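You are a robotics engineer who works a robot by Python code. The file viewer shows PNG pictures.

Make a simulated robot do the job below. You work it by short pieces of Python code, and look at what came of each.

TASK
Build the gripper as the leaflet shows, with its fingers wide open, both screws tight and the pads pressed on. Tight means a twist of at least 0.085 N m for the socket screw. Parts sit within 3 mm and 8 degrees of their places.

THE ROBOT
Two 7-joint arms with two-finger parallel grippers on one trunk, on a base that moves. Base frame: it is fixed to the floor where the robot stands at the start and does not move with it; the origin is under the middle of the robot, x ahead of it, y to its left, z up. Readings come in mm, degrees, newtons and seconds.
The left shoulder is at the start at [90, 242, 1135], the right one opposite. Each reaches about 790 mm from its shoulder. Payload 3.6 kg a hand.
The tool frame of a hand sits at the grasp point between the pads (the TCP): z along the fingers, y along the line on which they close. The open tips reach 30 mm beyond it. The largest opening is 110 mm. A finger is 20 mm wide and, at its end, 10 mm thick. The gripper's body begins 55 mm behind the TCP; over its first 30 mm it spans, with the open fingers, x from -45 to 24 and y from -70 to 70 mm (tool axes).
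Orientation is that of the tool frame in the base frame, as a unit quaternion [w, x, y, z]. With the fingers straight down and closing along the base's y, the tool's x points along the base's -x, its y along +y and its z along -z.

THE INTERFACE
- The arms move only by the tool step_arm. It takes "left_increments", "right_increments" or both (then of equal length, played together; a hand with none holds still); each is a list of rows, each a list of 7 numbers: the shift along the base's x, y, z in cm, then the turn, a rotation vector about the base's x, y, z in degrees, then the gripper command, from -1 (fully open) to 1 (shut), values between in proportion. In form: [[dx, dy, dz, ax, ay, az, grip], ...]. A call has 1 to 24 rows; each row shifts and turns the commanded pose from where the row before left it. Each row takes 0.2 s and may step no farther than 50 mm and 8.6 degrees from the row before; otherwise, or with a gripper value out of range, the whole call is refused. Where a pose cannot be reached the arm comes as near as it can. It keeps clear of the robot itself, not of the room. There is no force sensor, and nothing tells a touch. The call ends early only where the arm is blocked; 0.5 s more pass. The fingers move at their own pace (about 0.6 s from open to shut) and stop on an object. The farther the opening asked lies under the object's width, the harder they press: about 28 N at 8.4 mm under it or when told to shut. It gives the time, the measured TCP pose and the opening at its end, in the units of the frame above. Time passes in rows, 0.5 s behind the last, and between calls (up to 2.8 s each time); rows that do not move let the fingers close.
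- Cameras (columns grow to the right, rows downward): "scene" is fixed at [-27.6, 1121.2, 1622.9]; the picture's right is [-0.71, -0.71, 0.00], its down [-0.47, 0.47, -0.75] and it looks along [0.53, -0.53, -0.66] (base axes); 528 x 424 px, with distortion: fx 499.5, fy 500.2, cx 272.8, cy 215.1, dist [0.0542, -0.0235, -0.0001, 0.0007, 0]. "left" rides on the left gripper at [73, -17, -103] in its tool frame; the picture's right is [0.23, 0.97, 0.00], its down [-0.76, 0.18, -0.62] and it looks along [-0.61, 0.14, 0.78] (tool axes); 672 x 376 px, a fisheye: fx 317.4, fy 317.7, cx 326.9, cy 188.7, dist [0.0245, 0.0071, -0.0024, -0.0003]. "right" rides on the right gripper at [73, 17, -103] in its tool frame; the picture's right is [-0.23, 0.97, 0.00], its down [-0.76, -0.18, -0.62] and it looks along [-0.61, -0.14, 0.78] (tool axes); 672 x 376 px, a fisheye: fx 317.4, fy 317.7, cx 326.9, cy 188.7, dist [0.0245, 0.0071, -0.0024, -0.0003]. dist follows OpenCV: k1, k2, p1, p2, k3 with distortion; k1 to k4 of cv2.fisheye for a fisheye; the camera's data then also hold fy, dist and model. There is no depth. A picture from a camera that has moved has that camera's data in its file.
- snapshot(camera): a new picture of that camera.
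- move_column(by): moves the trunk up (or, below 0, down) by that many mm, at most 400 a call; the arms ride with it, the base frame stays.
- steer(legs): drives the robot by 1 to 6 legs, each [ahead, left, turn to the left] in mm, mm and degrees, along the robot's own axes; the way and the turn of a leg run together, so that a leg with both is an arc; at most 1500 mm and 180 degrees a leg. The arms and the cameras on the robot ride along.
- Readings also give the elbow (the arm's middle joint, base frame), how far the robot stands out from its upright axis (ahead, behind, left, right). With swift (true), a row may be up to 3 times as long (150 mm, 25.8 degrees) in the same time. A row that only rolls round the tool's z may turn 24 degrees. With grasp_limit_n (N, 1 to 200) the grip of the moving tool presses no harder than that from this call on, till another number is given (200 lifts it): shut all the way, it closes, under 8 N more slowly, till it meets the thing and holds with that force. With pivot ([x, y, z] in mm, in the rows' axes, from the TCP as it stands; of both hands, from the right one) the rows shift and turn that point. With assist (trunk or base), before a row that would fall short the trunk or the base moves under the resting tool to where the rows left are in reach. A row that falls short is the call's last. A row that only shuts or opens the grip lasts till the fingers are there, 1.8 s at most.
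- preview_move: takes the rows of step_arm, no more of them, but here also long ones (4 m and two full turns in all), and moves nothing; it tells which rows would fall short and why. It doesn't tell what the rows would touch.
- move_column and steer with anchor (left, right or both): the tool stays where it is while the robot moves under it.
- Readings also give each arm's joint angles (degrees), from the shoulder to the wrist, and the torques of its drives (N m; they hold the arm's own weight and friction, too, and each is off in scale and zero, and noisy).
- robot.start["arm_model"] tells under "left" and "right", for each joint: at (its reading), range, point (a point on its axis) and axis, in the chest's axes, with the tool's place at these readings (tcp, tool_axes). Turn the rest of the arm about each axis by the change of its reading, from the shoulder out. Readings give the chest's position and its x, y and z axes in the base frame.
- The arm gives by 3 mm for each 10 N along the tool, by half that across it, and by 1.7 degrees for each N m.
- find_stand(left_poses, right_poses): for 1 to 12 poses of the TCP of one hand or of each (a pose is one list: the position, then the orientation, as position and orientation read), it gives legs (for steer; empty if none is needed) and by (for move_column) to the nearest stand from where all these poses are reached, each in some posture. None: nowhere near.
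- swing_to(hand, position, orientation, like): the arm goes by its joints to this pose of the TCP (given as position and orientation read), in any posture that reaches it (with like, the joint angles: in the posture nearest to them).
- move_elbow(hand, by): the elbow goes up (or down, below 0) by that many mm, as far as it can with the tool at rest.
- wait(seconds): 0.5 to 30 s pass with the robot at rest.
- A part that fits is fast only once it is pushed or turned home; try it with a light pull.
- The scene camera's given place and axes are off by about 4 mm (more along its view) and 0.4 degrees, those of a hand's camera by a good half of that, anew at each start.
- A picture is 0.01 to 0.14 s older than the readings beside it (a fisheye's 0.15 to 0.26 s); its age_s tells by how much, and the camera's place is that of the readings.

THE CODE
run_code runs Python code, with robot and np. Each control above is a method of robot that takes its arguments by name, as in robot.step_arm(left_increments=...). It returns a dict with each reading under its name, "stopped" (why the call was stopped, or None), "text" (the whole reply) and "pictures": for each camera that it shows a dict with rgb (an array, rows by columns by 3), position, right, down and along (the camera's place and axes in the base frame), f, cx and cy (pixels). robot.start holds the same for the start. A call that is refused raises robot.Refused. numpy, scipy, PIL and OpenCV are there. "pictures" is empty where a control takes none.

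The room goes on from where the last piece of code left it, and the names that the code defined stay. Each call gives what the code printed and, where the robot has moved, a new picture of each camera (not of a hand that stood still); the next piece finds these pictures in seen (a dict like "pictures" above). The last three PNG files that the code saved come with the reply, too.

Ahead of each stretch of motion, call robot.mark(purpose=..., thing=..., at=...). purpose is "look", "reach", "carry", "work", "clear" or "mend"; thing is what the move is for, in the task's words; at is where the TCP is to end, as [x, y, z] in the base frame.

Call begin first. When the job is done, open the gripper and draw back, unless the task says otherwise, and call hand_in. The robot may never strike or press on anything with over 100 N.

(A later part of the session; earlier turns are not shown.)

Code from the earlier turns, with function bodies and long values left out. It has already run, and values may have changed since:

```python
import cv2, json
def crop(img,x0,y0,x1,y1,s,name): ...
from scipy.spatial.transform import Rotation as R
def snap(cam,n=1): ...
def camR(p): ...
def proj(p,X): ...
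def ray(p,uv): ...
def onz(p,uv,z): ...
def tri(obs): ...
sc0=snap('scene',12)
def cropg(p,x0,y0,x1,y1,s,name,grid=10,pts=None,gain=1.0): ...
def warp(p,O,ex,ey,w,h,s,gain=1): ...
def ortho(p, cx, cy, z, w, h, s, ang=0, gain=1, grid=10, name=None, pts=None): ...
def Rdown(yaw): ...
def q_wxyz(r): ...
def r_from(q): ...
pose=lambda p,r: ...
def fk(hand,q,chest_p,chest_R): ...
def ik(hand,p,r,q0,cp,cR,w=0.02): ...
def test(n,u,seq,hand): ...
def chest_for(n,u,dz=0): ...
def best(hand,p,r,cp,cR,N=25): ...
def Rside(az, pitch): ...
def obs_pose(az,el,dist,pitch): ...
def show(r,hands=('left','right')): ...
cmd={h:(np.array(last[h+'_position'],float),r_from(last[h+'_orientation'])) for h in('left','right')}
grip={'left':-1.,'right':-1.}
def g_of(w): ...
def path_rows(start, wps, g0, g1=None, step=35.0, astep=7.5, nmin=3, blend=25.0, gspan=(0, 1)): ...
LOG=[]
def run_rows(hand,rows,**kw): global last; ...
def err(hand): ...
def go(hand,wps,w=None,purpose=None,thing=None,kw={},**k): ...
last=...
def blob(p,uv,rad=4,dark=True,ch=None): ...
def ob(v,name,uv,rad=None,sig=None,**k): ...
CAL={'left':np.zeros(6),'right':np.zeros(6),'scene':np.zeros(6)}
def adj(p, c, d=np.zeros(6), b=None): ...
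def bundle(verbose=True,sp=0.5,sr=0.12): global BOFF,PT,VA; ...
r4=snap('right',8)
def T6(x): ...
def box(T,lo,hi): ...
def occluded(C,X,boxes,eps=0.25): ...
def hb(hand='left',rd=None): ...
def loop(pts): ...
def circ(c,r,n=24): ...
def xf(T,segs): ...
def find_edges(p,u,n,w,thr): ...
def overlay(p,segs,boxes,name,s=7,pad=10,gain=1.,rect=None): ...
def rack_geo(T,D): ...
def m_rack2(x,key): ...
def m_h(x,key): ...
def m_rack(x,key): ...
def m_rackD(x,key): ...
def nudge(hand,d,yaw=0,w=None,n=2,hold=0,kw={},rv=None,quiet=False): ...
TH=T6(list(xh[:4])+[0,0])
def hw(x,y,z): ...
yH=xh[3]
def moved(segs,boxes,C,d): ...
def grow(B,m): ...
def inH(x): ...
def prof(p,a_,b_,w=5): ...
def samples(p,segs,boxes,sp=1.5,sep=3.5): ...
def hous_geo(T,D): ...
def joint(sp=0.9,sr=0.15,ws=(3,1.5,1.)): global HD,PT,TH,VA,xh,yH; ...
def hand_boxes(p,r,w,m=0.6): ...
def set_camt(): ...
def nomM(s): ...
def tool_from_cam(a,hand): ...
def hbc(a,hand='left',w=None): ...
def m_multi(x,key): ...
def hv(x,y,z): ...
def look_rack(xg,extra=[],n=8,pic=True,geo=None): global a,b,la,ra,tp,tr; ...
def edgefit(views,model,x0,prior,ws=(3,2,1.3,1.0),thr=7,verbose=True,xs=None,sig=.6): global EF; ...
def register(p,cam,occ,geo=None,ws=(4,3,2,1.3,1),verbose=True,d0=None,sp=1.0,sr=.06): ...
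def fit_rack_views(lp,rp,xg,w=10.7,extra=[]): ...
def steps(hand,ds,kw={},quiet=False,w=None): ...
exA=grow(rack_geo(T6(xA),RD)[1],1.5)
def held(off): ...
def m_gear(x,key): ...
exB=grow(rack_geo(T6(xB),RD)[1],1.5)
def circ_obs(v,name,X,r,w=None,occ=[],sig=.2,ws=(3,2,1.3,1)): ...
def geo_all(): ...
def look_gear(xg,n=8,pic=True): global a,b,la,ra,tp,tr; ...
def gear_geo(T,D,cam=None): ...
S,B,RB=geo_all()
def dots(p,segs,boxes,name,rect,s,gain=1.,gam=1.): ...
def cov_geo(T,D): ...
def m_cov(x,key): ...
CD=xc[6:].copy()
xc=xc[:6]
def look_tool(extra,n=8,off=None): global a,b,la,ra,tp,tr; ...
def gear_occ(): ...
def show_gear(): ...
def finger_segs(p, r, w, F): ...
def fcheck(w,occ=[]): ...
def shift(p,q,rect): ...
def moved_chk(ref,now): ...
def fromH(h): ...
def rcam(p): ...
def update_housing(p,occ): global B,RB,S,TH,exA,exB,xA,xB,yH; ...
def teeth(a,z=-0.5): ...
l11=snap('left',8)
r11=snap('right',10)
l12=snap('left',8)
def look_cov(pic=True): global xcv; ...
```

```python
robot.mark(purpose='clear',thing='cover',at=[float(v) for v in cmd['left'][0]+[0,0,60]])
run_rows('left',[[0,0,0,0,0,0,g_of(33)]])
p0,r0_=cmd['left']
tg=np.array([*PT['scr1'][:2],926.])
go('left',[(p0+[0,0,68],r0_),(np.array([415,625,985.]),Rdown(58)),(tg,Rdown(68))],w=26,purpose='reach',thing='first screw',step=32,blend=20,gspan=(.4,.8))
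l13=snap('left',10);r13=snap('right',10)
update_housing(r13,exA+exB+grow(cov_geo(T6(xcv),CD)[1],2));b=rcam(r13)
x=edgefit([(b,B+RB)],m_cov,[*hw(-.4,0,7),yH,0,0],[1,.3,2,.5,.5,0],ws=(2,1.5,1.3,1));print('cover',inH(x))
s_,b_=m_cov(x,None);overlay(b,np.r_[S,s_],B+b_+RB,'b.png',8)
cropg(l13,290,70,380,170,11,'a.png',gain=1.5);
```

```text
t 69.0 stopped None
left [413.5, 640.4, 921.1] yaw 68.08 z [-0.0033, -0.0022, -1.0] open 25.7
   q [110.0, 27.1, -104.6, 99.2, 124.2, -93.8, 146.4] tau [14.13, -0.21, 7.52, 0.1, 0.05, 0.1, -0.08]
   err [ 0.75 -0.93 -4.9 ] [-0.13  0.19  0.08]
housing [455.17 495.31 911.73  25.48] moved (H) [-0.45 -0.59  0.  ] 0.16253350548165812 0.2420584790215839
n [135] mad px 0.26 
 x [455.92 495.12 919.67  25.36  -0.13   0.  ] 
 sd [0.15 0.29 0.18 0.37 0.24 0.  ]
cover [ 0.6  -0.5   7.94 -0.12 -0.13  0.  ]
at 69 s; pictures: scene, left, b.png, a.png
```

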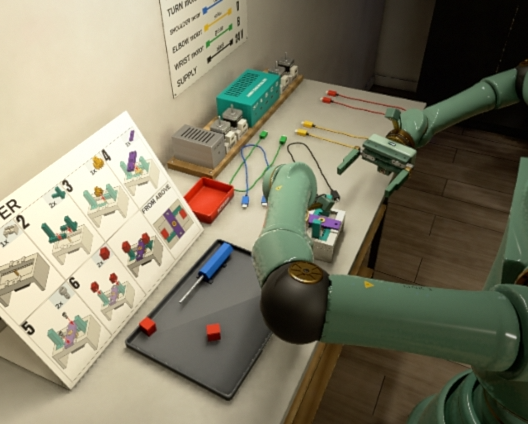

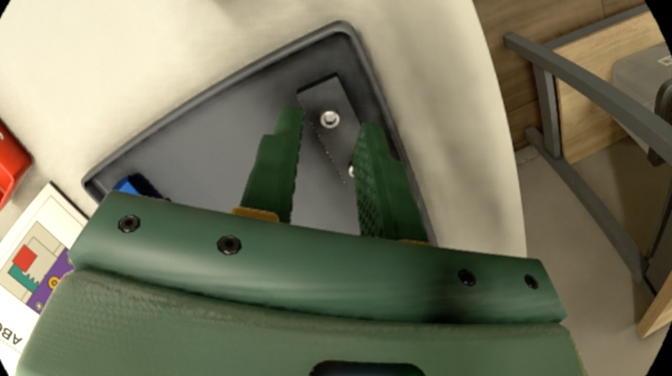

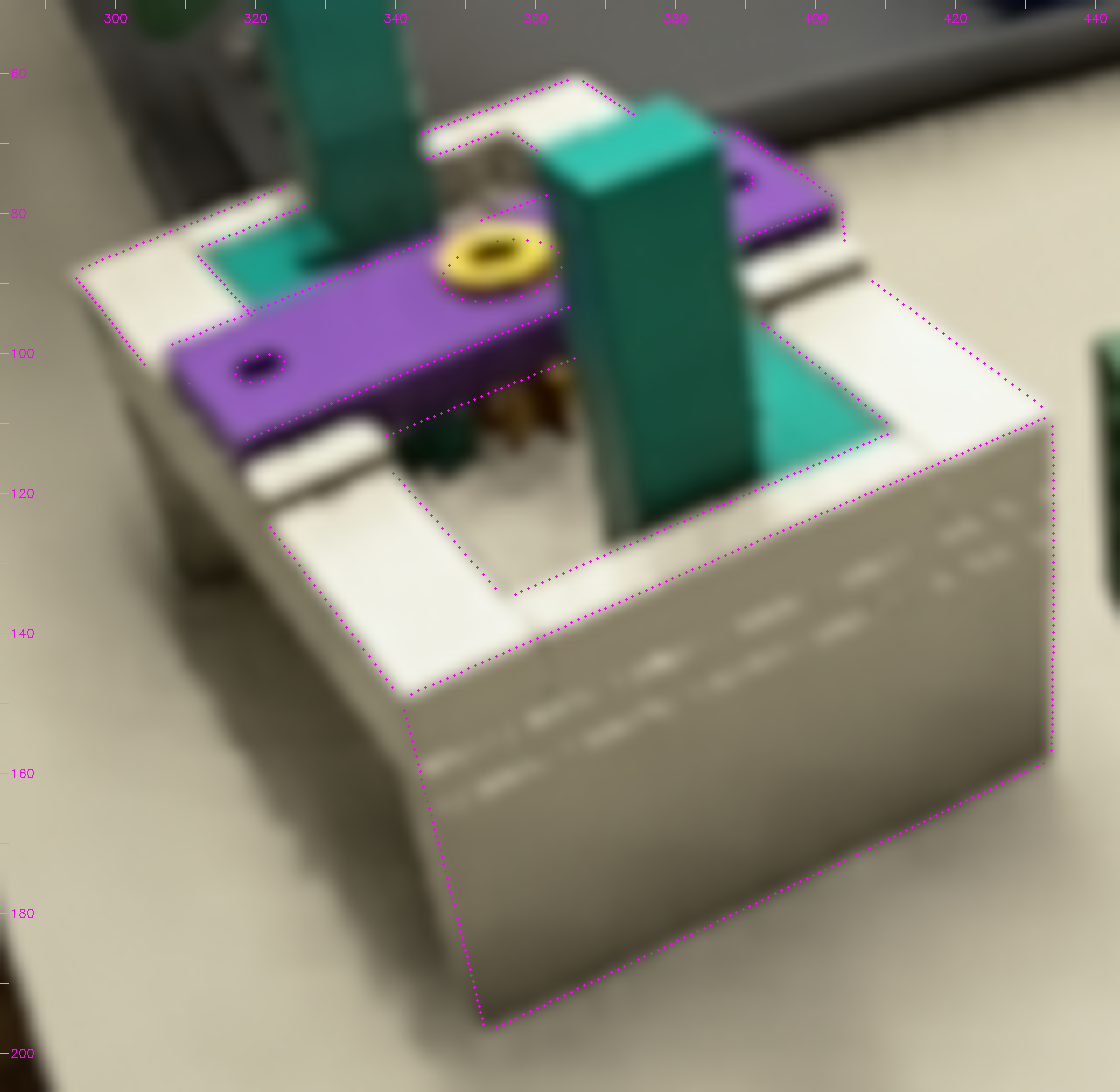

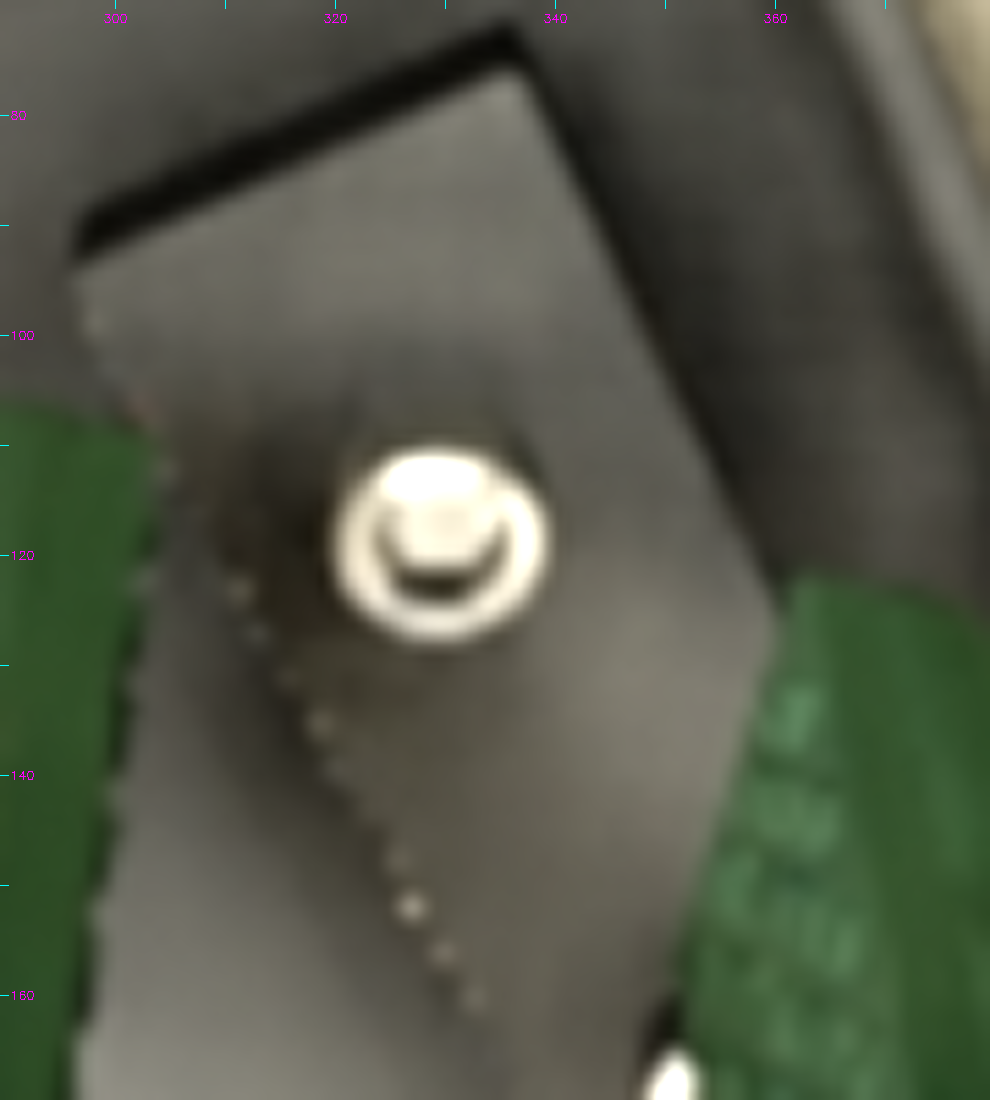

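```python
xcv=np.r_[hw(0,-.2,7.8),yH,0,0]
def hold_geo(x,key=None):
    T=T6([*x[:4],0,0]);lx,ly,h,sx,sz,sr,sy=x[4:11]
    c=[(lx,ly),(-lx,ly),(-lx,-ly),(lx,-ly)]
    S=loop([(*q,0) for q in c])+loop([(*q,-h) for q in c]);B=[box(T,(-lx,-ly,-h),(lx,ly,0))]
    for s in ((1,) if key=='two' else (1,-1)):
        S+=circ((s*sx,sy,sz),sr,16);B.append(box(T,(s*sx-4,sy-4,0),(s*sx+4,sy+4,sz-.3)))
    return xf(T,S),B
c=(PT['scr1']+PT['scr2'])/2;dv=PT['scr2']-PT['scr1']
a11=register(l11,'left',hbc(adj(l11,CAL['left']),w=46),geo=m_cov(xc,None),ws=(6,5,4,3,2,1.3,1),sp=2)
a12=register(l12,'left',hbc(adj(l12,CAL['left']),w=37),geo=m_cov(xc,None),ws=(6,5,4,3,2,1.3,1),sp=2)
xo=edgefit([(VA[v],[]) for v in('l2','l3','l4','l5','l6','lB')]+[(a11,[]),(a12,[])],hold_geo,[c[0],c[1],870,np.degrees(np.arctan2(dv[1],dv[0])),34,12,6,18.2,10.8,5,0],[.5,.5,2,1,3,3,2,.5,2,.5,.3],ws=(4,3,2,1.3,1),thr=5)
overlay(a12,*hold_geo(xo),'a.png',8,gain=1.3)
a0=adj(l13,CAL['left'])
a=register(l13,'left',hbc(a0),geo=hold_geo(xo),ws=(6,5,4,3,2,1.3,1),sp=2);tp,tr=tool_from_cam(a,'left')
s_,b_=hold_geo(xo);overlay(a,s_,b_+hbc(a),'b.png',8,gain=1.3)
TO=T6([*xo[:4],0,0]);SC1=xf(TO,[(-xo[7],xo[10],xo[8])])[0];SC2=xf(TO,[(xo[7],xo[10],xo[8])])[0]
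print(SC1,SC2,tp,last['left_position'],'screw in tool',tr.inv().apply(SC1-tp))
```

```text
reg left [-0.14  1.41 -0.9  -0.    0.02  0.04] [345] 0.25
reg left [ 0.81  1.84 -0.36 -0.   -0.01  0.04] [234] 0.24
n [83, 247, 311, 293, 89, 106, 175, 307] mad px 0.13 
 x [407.55 658.9  872.08 106.54  35.38  12.02   8.03  18.17   7.12   3.94  -0.08] 
 sd [0.02 0.02 0.05 0.04 0.03 0.02 0.07 0.05 0.08 0.04 0.05]
reg left [-0.68 -0.06  2.76  0.    0.    0.  ] [119] 0.13
[412.8 641.5 879.2] [402.46 676.34 879.2 ] [413.13 641.36 925.44] [413.5, 640.4, 921.1] screw in tool [-0.1   0.31 46.24]
at 69 s; pictures: a.png, b.png
```

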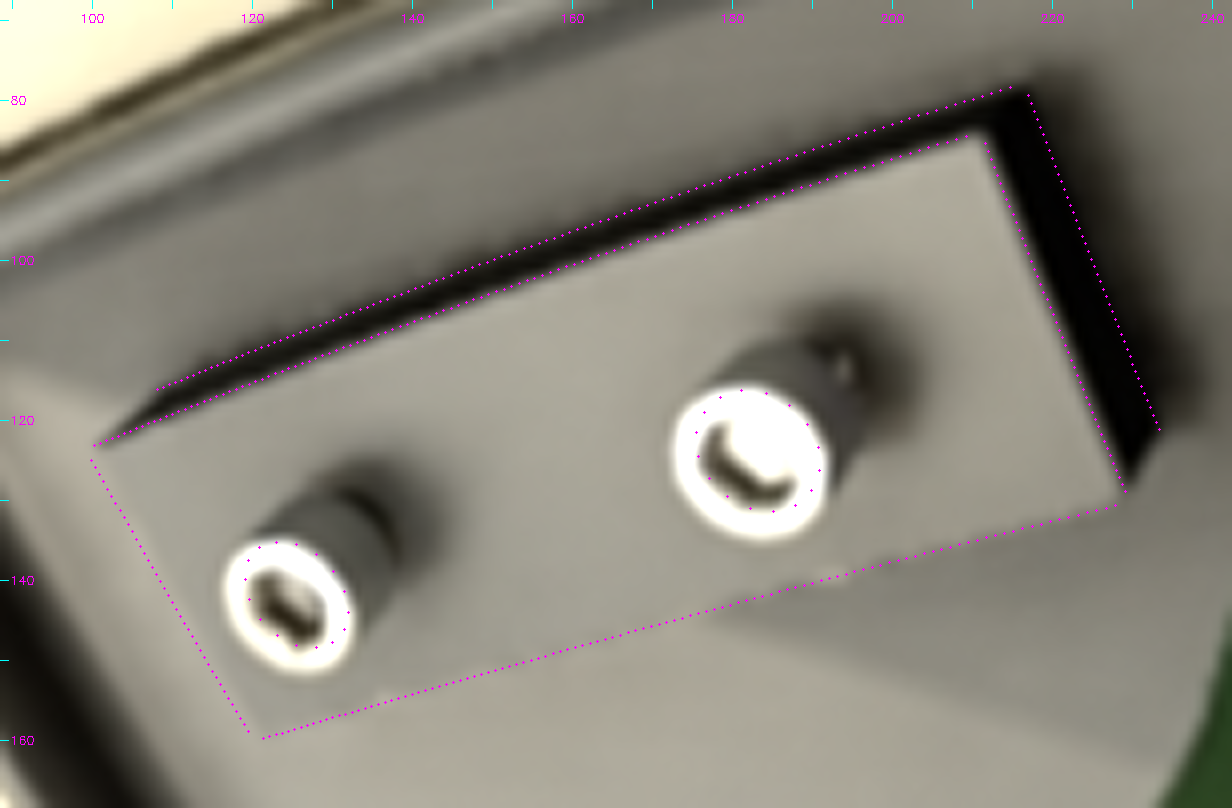

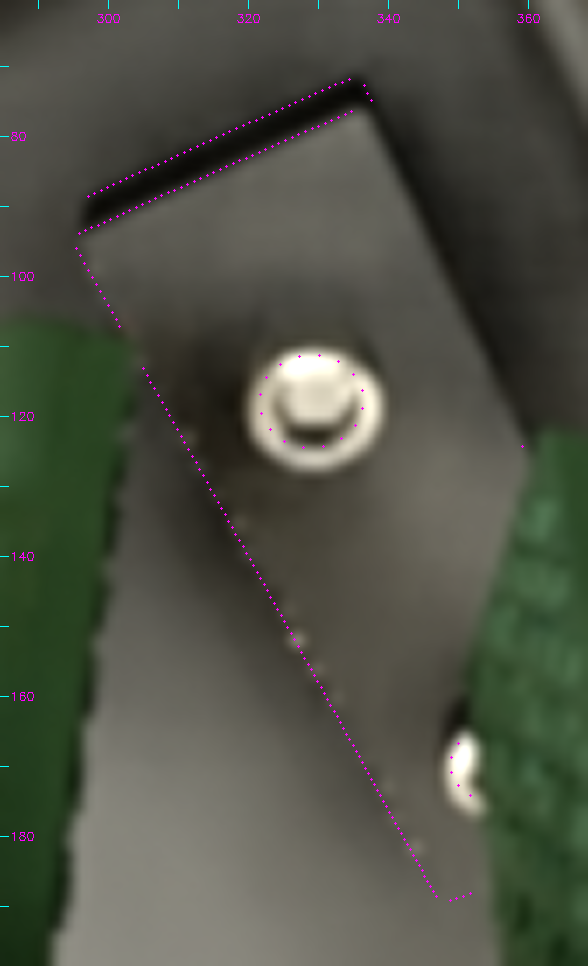

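```python
xo[8:10]=[8.8,4.8]
xo=edgefit([(VA[v],[]) for v in('l3','l4','l5')]+[(a11,[]),(a12,[])],hold_geo,xo,[.2,.2,.2,.2,.2,.2,.2,.3,.5,.3,.2],ws=(1.2,1),thr=5)
a=register(l13,'left',hbc(a0),geo=hold_geo(xo),ws=(1.5,1.2,1),sp=2,d0=np.array([-.5,0,1.5,0,0,0]));tp,tr=tool_from_cam(a,'left')
s_,b_=hold_geo(xo);overlay(a,s_,b_+hbc(a),'b.png',8,gain=1.3)
TO=T6([*xo[:4],0,0]);SC1=xf(TO,[(-xo[7],xo[10],xo[8])])[0];SC2=xf(TO,[(xo[7],xo[10],xo[8])])[0]
print(SC1,SC2,tp,last['left_position'],'screw in tool',tr.inv().apply(SC1-tp))
print(fk('left',last['left_joint angles'],np.array(last['chest position']),np.array(last['chest axes']).T)[0])
tips=[((x_,y_,30),(x_,y_,10)) for x_ in(-10,10) for y_ in(-12.85,12.85)]
dots(b,np.r_[xf((tp,tr.as_matrix()),tips),s_],[],'a.png',(290,10,350,80),15,gam=.6)
cropg(l12,165,100,210,145,22,'c.png',gain=1.6);
```

```text
n [241, 306, 286, 179, 313] mad px 0.13 
 x [407.55 658.86 872.04 106.53  35.37  12.01   8.07  18.11   8.65   4.86   0.1 ] 
 sd [0.02 0.02 0.05 0.04 0.03 0.02 0.07 0.05 0.08 0.04 0.05]
reg left [-0.54  0.18  2.01 -0.    0.   -0.01] [125] 0.13
[412.61 641.47 880.7 ] [402.3 676.2 880.7] [413.29 641.59 924.68] [413.5, 640.4, 921.1] screw in tool [ 0.28  0.54 43.98]
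[413.22 641.24 923.77]
at 69 s; pictures: b.png, a.png, c.png
```

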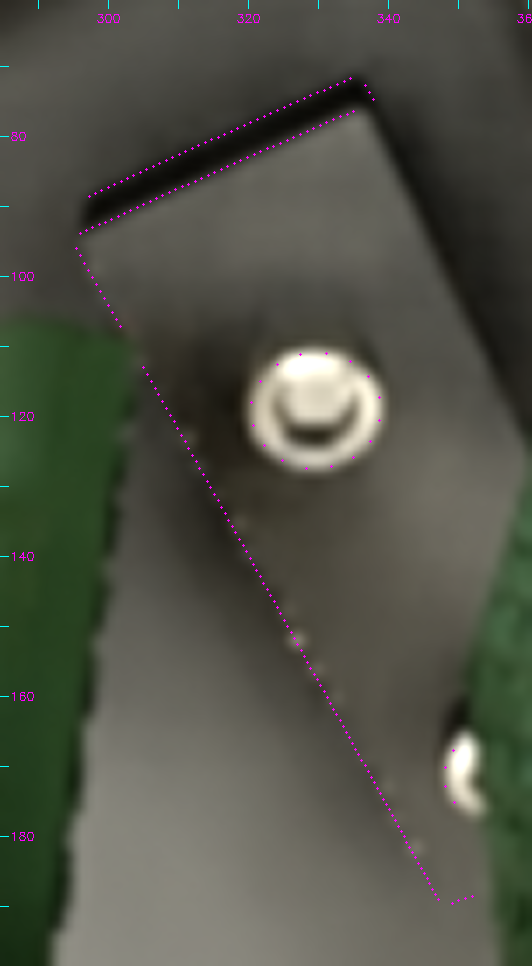

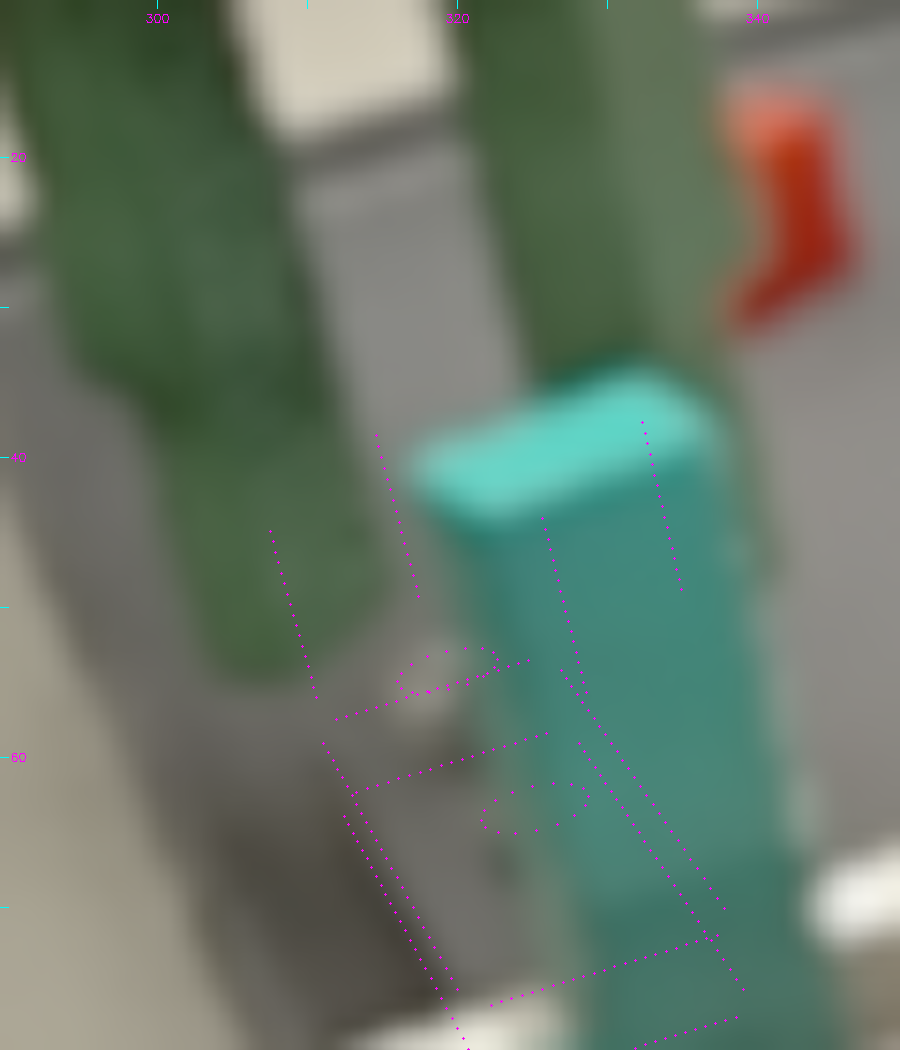

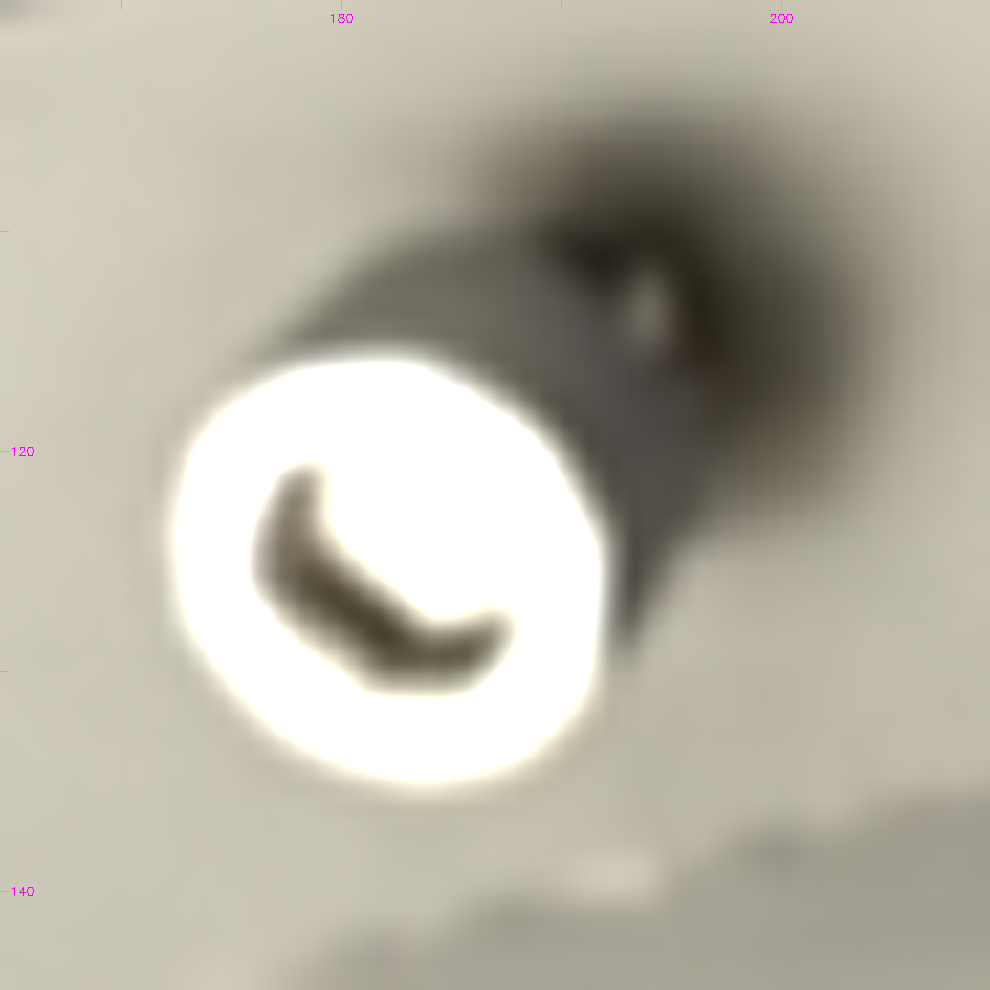

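```python
def fkp(hand='left',rd=None):
    rd=rd or last; return fk(hand,rd[hand+'_joint angles'],np.array(rd['chest position']),np.array(rd['chest axes']).T)[0]
tg=cmd['left'][0]+tr.apply([.2,.7,0])+[0,0,-18.8]
go('left',[(tg,Rdown(68))],w=20,purpose='reach',thing='first screw',step=9)
def look_holder(which,key=None,name='a.png'):
    global la,a,tp,tr
    la=snap('left',10);a0=adj(la,CAL['left']);t0_,r0__=tool_from_cam(a0,'left')
    d0=np.r_[(fkp()+[0,0,.7]-t0_),0,0,0]
    geo=hold_geo(xo,key)
    a=register(la,'left',grow(hbc(a0),1),geo=geo,ws=(4,3,2,1.3,1),sp=1.5,d0=d0)
    a=register(la,'left',grow(hbc(a),1),geo=geo,ws=(1.5,1.2,1),sp=1.5,d0=np.r_[a['position']-a0['position'],0,0,0]);tp,tr=tool_from_cam(a,'left')
    print('tp',tp,'fk',fkp(),'cmd',cmd['left'][0],'screw in tool',tr.inv().apply(which-tp),EF['sd'])
    overlay(a,geo[0],geo[1]+hbc(a),name,9,gain=1.3,pad=20)
look_holder(SC1)
```

```text
t 70.4 stopped None
left [412.8, 641.1, 905.3] yaw 68.08 z [-0.0017, 0.0061, -1.0] open 20.3
   q [108.1, 26.9, -105.3, 99.2, 121.4, -92.2, 146.4] tau [14.53, 0.44, 7.07, 0.33, 0.05, 0.13, 0.0]
   err [ 0.78 -0.31 -1.9 ] [0.35 0.1  0.08]
reg left [ 0.01 -0.58  0.44 -0.01  0.    0.  ] [82] 0.1
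reg left [ 0.03 -0.3  -0.28 -0.01 -0.    0.01] [80] 0.12
tp [412.06 641.24 903.71] fk [412.43 640.95 906.41] cmd [412.02 641.41 907.2 ] screw in tool [-0.32 -0.51 23.02] [0.19 0.3  0.61 0.06 0.06 0.06]
at 70 s; pictures: scene, left, a.png
```

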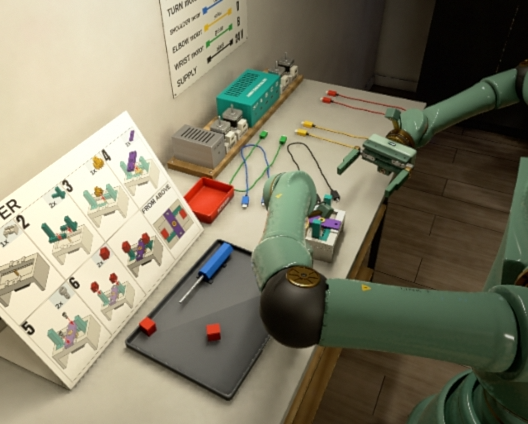

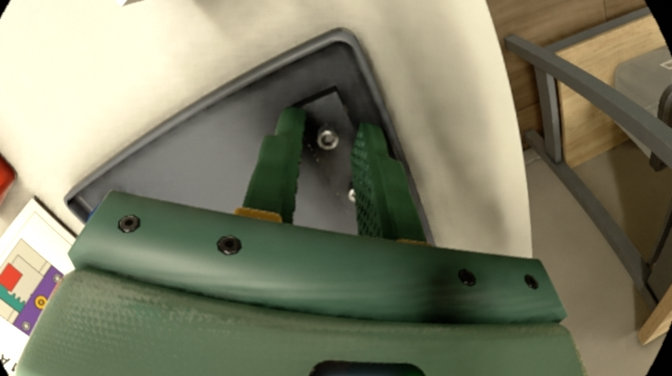

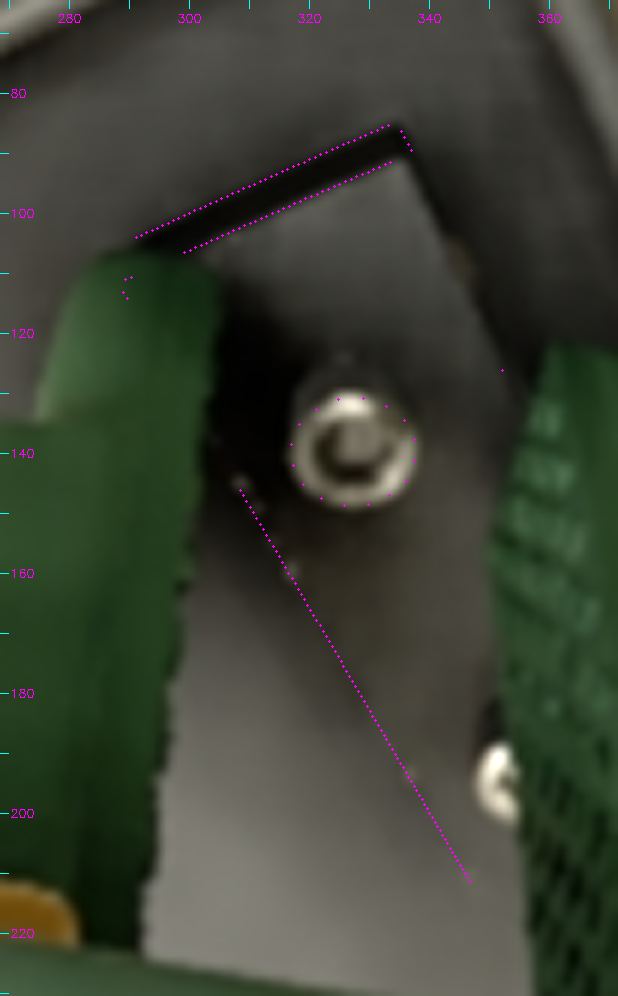

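```python
r14=snap('right',12);b=rcam(r14);b13=rcam(r13)
def tipsegs(p,r,w,zt=30): return xf((p,r.as_matrix()),[((x_,y_,zt),(x_,y_,10)) for x_ in(-10,10) for y_ in(-w/2,w/2)]+[((-10,w/2,zt),(10,w/2,zt))])
s_,b_=hold_geo(xo)
dots(b,np.r_[tipsegs(tp,tr,20.3),s_],[],'a.png',(290,25,350,95),15,gam=.6)
cropg(r14,290,25,350,95,15,'b.png',gain=1.7)
cropg(r4,290,25,350,95,15,'c.png',gain=1.7);
```

```text
at 70 s; pictures: a.png, b.png, c.png
```

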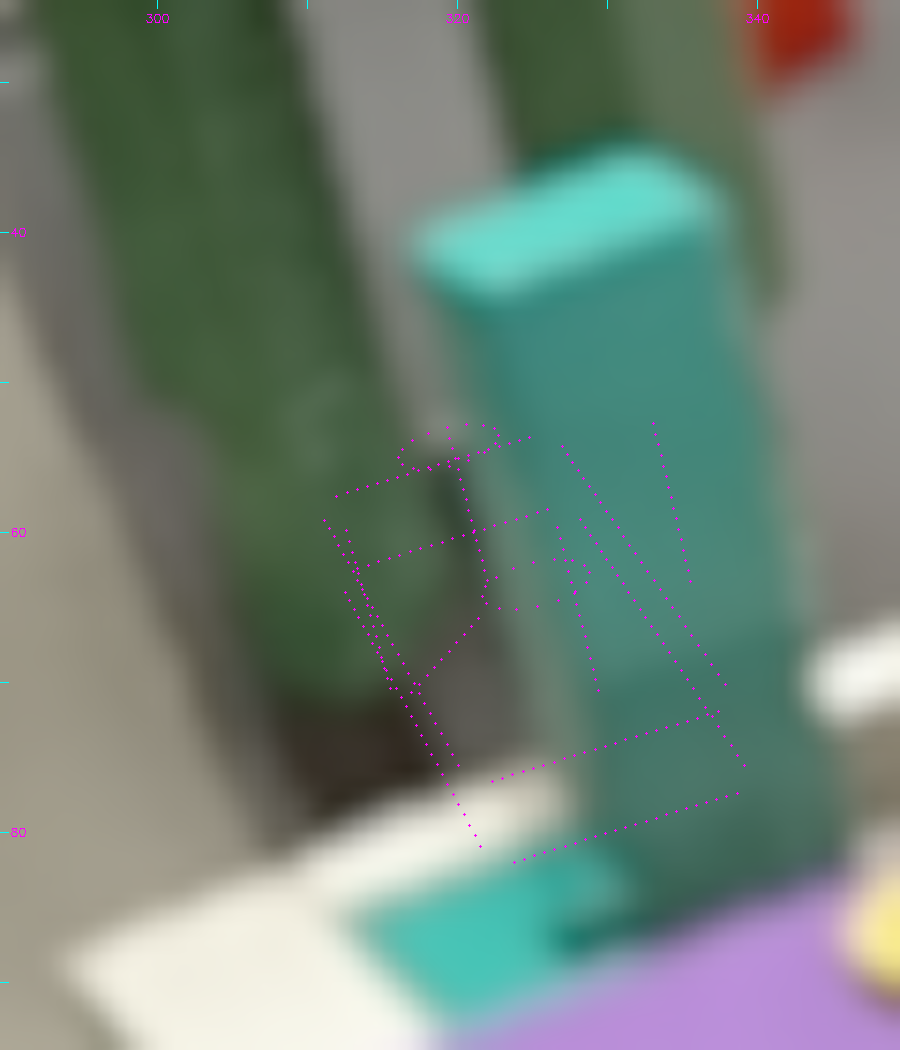

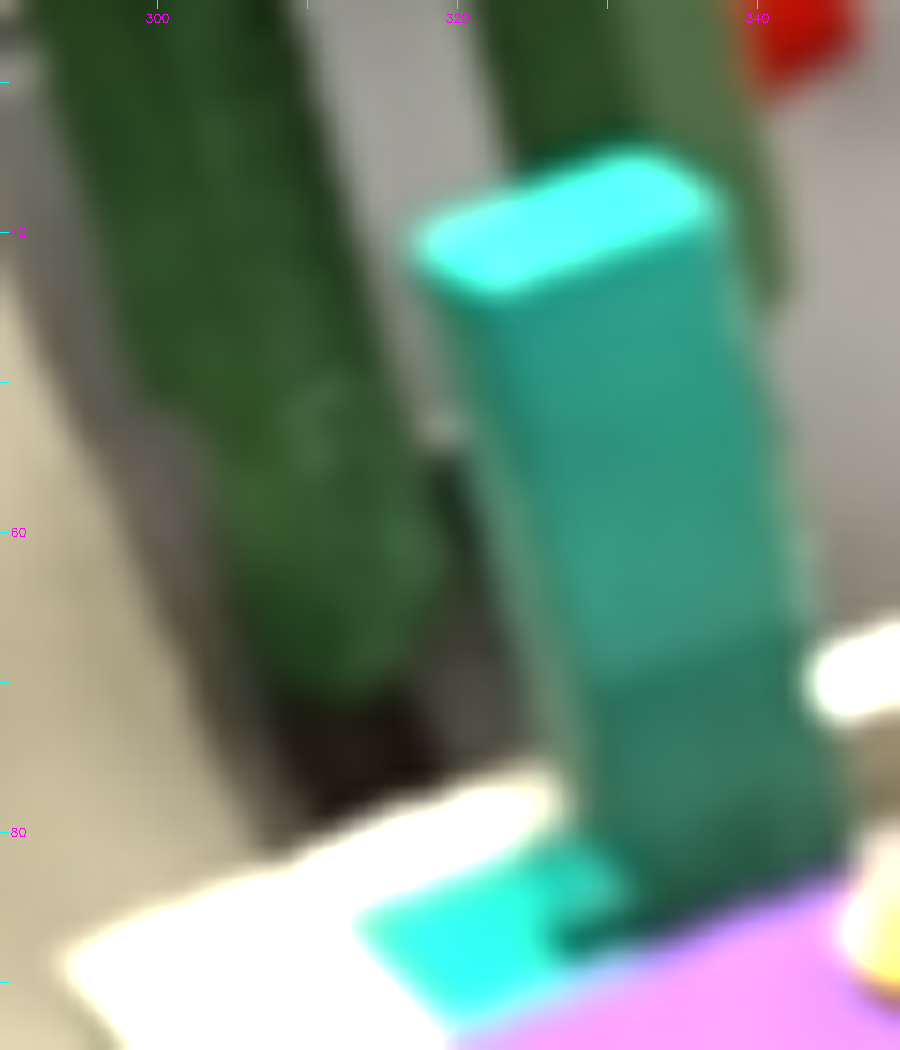

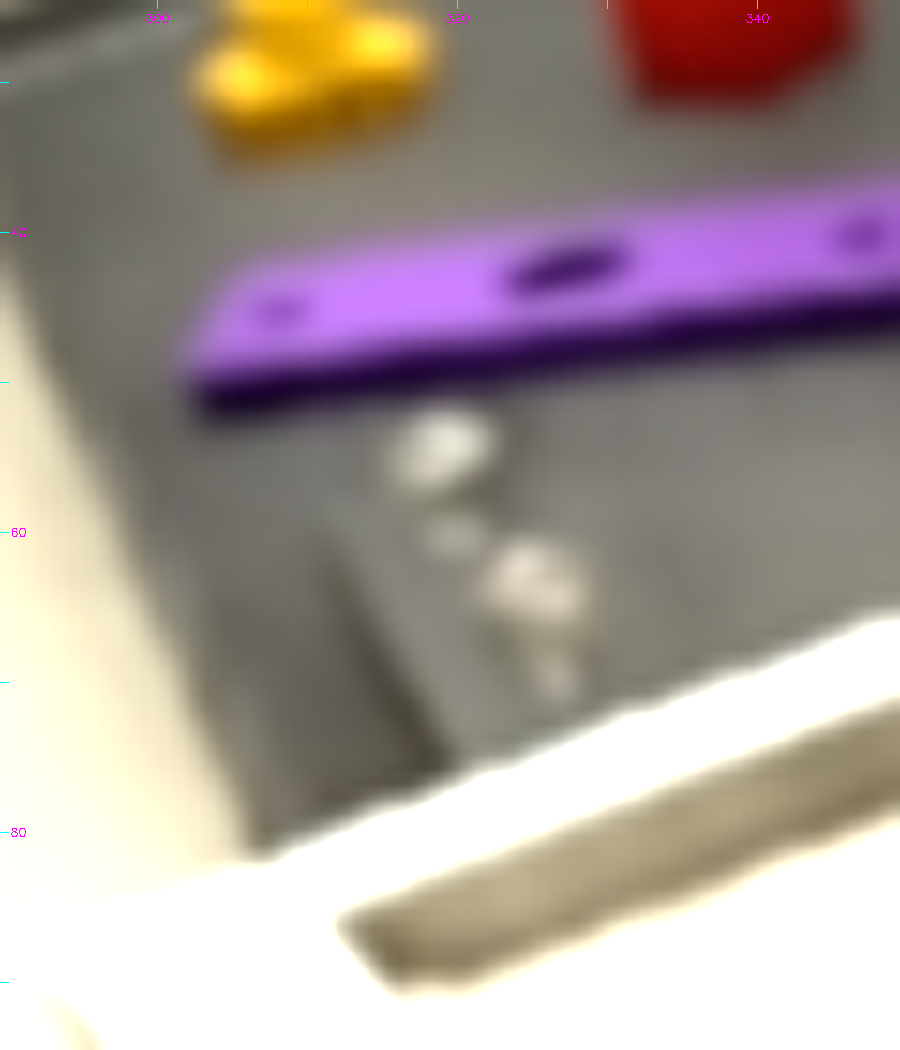

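```python
def tmatch(p,q,rect,guess):
    x0,y0,x1,y1=rect
    A=p['f32'].mean(2).astype(np.float32);Bq=q['f32'].mean(2).astype(np.float32)
    W=np.float32([[1,0,x0+guess[0]],[0,1,y0+guess[1]]])
    cc,W=cv2.findTransformECC(np.ascontiguousarray(A[y0:y1,x0:x1]),Bq,W,cv2.MOTION_TRANSLATION,(3,200,1e-6),None,1)
    return np.round([W[0,2]-x0,W[1,2]-y0,cc],2)
print(tmatch(r13,r14,(293,28,303,44),(5,15)),tmatch(r13,r14,(300,45,316,58),(5,15)))
r68=Rdown(68)
for z in (903.7,906.4):
  for pt in((10,14,0),(10,5,30)):
    print(z,proj(b,np.array([412.06,641.24,z])+r68.apply(np.add(pt,[0,10.15,0])))-proj(b13,np.array([413.29,641.59,924.68])+r68.apply(np.add(pt,[0,12.85,0]))))
```

```text
Traceback (most recent call last):
  File "code77", line 8, in <module>
    print(tmatch(r13,r14,(293,28,303,44),(5,15)),tmatch(r13,r14,(300,45,316,58),(5,15)))
                                                 ~~~~~~^^^^^^^^^^^^^^^^^^^^^^^^^^^^^^^^
  File "code77", line 6, in tmatch
    cc,W=cv2.findTransformECC(np.ascontiguousarray(A[y0:y1,x0:x1]),Bq,W,cv2.MOTION_TRANSLATION,(3,200,1e-6),None,1)
         ~~~~~~~~~~~~~~~~~~~~^^^^^^^^^^^^^^^^^^^^^^^^^^^^^^^^^^^^^^^^^^^^^^^^^^^^^^^^^^^^^^^^^^^^^^^^^^^^^^^^^^^^^^
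cv2.error: OpenCV(4.12.0) /io/opencv/modules/video/src/ecc.cpp:589: error: (-7:Iterations do not converge) The algorithm stopped before its convergence. The correlation is going to be minimized. Images may be uncorrelated or non-overlapped in function 'findTransformECC'
at 70 s; pictures: none, as the robot has not moved
```

```python
print(tmatch(r13,r14,(293,28,303,44),(5,15)))
def green(p): f=p['f32'];return {'f32':np.repeat(((f[...,1]-(f[...,0]+f[...,2])/2)/(f.mean(2)+15))[...,None]*100,3,2)}
try: print(tmatch(green(r13),green(r14),(300,45,314,58),(5,15)))
except Exception as e: print('no')
r68=Rdown(68)
for z in (903.7,906.4):
  for pt in((10,14,0),(10,5,30)):
    print(z,proj(b,np.array([412.06,641.24,z])+r68.apply(np.add(pt,[0,10.15,0])))-proj(b13,np.array([413.29,641.59,924.68])+r68.apply(np.add(pt,[0,12.85,0]))))
```

```text
[ 4.17 15.44  0.9 ]
[ 3.94 16.27  0.99]
903.7 [[ 5.3  14.91]]
903.7 [[ 4.94 14.35]]
906.4 [[ 4.74 13.06]]
906.4 [[ 4.43 12.58]]
at 70 s; pictures: none, as the robot has not moved
```

```python
steps('left',[tr.apply([-.2,-.1,0])+[0,0,2.6],[0,0,0]],w=0,quiet=True);print(last['left_opening'],fkp(),last['left_joint torques'])
look_holder(SC1)
cropg(la,300,105,360,165,16,'b.png',gain=1.8);
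```

```text
9.1 [413.05 640.94 908.43] [14.0, 0.28, 7.23, 0.32, 0.1, 0.05, -0.02]
reg left [ 0.59 -0.68  2.66  0.01  0.   -0.  ] [70] 0.13
reg left [ 0.54 -0.55  2.26  0.01  0.    0.  ] [72] 0.14
tp [413.44 640.77 908.68] fk [413.05 640.94 908.43] cmd [412.19 641.55 909.8 ] screw in tool [-0.23  0.97 27.99] [0.25 0.47 1.16 0.06 0.06 0.06]
at 71 s; pictures: scene, left, a.png, b.png
```

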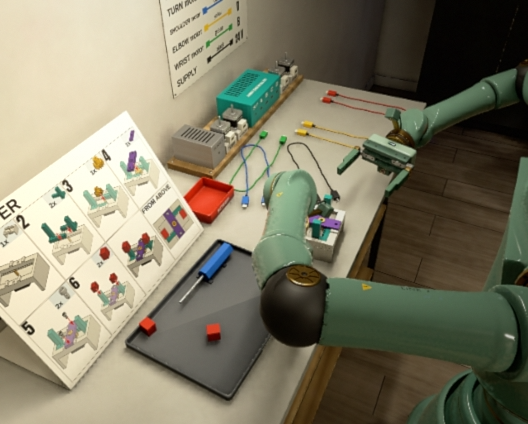

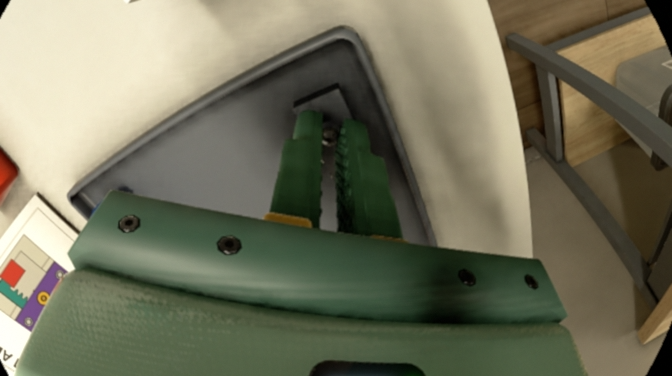

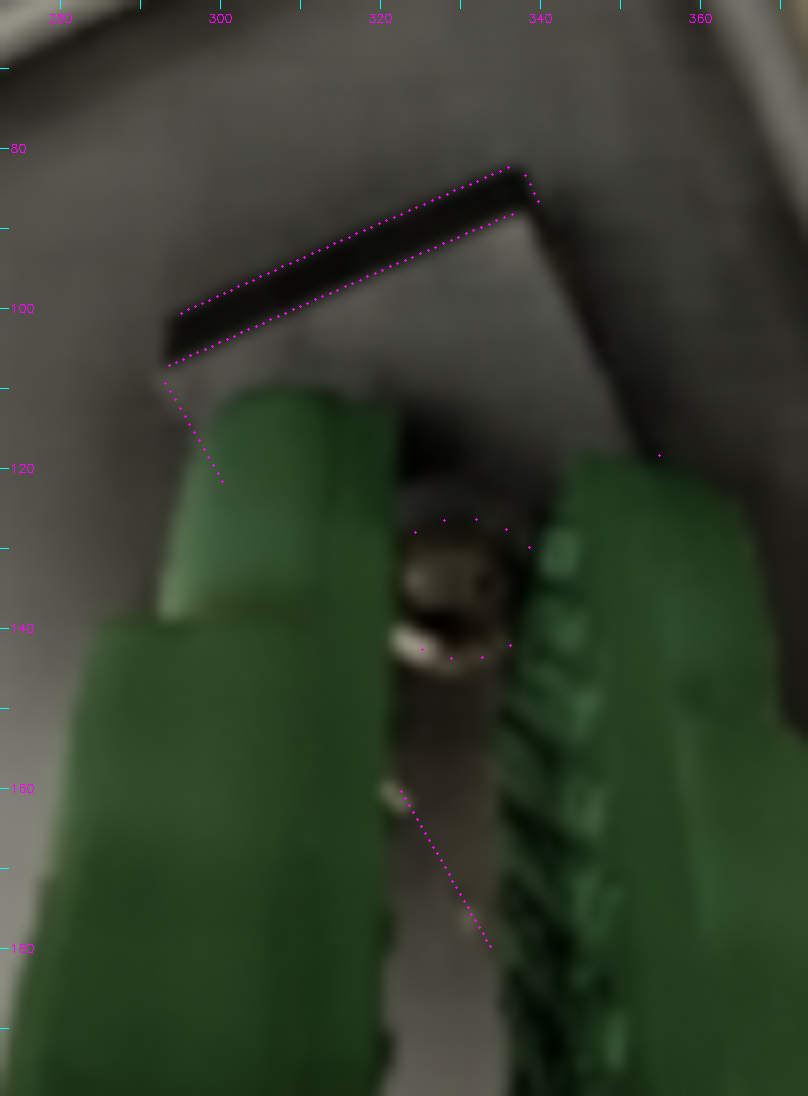

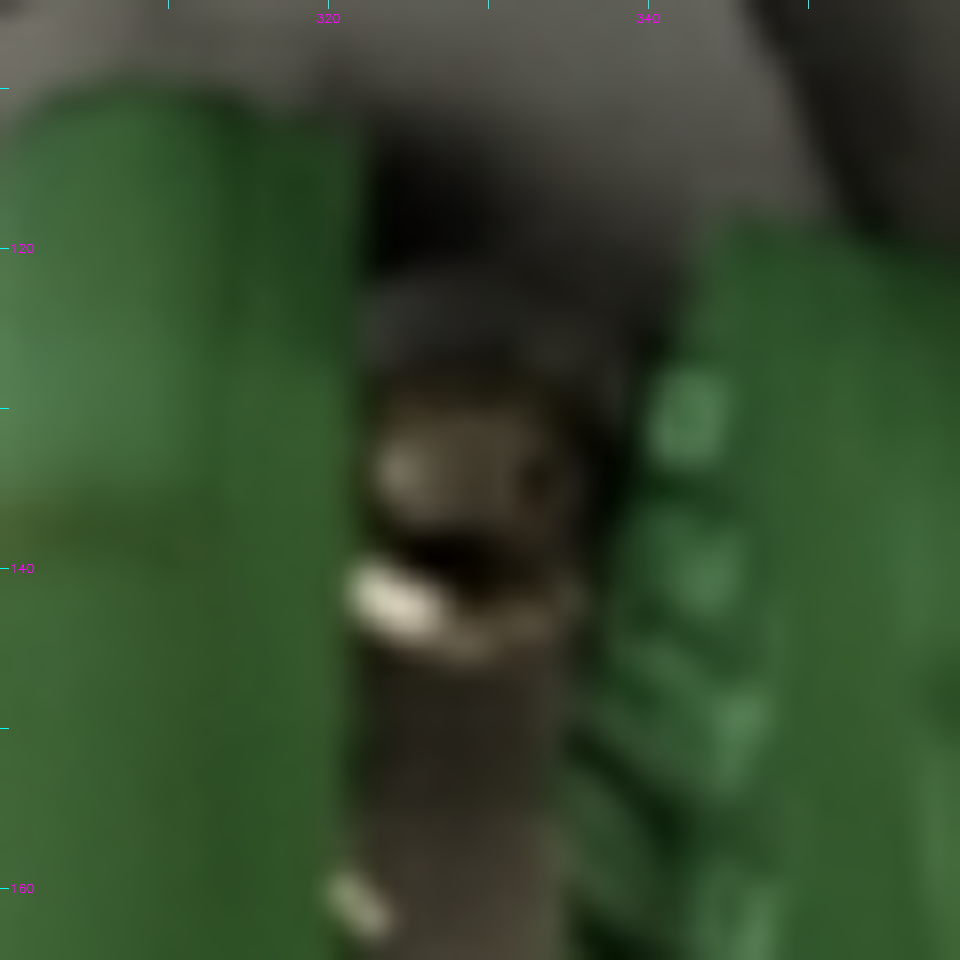

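```python
def run_both(rl,rr,**kw):
    global last
    n=max(len(rl),len(rr));rl=rl+[[0]*6+[rl[-1][6]]]*(n-len(rl));rr=rr+[[0]*6+[rr[-1][6]]]*(n-len(rr))
    last=robot.step_arm(left_increments=rl,right_increments=rr,**kw);LOG.append({k:v for k,v in last.items() if k not in('pictures','text')})
    if last['stopped']: print('STOPPED',last['text'])
    for h,rows in(('left',rl),('right',rr)):
        p,r=cmd[h]
        for x in rows: p=p+np.array(x[:3])*10; r=R.from_rotvec(np.radians(x[3:6]))*r
        cmd[h]=(p,r);grip[h]=rows[-1][6]
    show(last);print(err('left'),err('right'))
print((onz(sc0,[(316,199),(335,197)],863)-TH[0])@TH[1])
rR=Rside(yH+90,15);pR=hw(0,-66,-4)
rr=path_rows(cmd['right'],[(hw(-2,-108,8),rR),(pR,rR)],-1,g_of(98),step=16,astep=4,blend=14)
p0,r0_=cmd['left']
tg=hw(-32,0,57)
rl=path_rows(cmd['left'],[(p0+[0,0,45],r0_),(hw(-34,45,85),r0_),(hw(-32,0,80),r0_),(tg,r0_)],1.,step=22,blend=16)
print(len(rl),len(rr));n=max(len(rl),len(rr))+1
rl+= [[0]*6+[1.]]*(n-len(rl));rr+=[[0]*6+[rr[-1][6]]]*(n-len(rr))
print(robot.preview_move(left_increments=rl,right_increments=rr)['text'])
cp=np.array(last['chest position']);cR=np.array(last['chest axes']).T
q,e=ik('right',pR,rR,np.array(last['right_joint angles']),cp,cR);print(q,e,[np.round(p) for p in fk('right',q,cp,cR)[2]])
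```

```text
[[  43.06 -124.06  -48.73]
 [   2.38 -146.4   -48.73]]
13 10
every row is in reach
[  77.95   50.65  -88.84   91.65  -37.53   58.54 -114.59] 0.014115111833118338 [array([ 124.,  241., 1133.]), array([ 147.,  177., 1132.]), array([ 224.,  128., 1109.]), array([ 414.,   38., 1045.]), array([ 478.,  102., 1012.]), array([562., 270., 957.]), array([540., 318., 943.])]
at 71 s; pictures: scene
```

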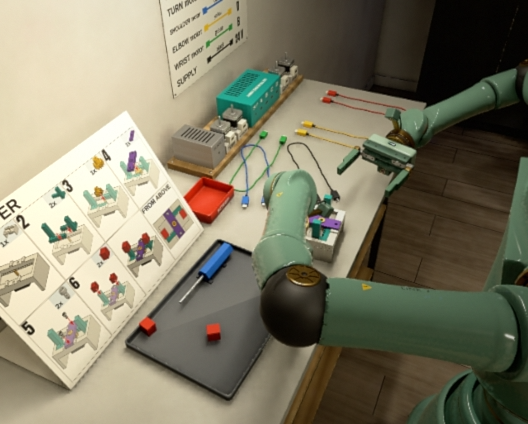

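```python
robot.mark(purpose='carry',thing='first screw',at=[float(v) for v in tg])
run_both(rl,rr)
la=snap('left',10);ra=snap('right',10)
cropg(la,250,40,480,200,5,'a.png',gain=1.2)
cropg(ra,220,0,470,170,5,'b.png',gain=1.2);
```

```text
t 74.3 stopped None
left [428.9, 481.2, 966.9] yaw 67.98 z [-0.0022, -0.0039, -1.0] open 9.1
   q [115.0, 2.3, -102.5, 87.8, 133.1, -94.2, 158.7] tau [14.23, 2.01, 7.05, -0.52, 0.05, 0.11, 0.01]
right [483.1, 435.7, 909.4] yaw -64.56 z [-0.4185, 0.8719, -0.2541] open 98.1
   q [74.4, 50.3, -84.5, 91.3, -41.1, 59.8, -113.0] tau [14.64, 2.99, 7.13, 0.5, 0.92, 0.3, -0.04]
(array([ 2.61, -0.34, -1.83]), array([-0.22,  0.13, -0.02])) (array([-0.47, -0.03,  1.67]), array([0.23, 0.16, 0.15]))
at 74 s; pictures: scene, right, left, a.png, b.png
```

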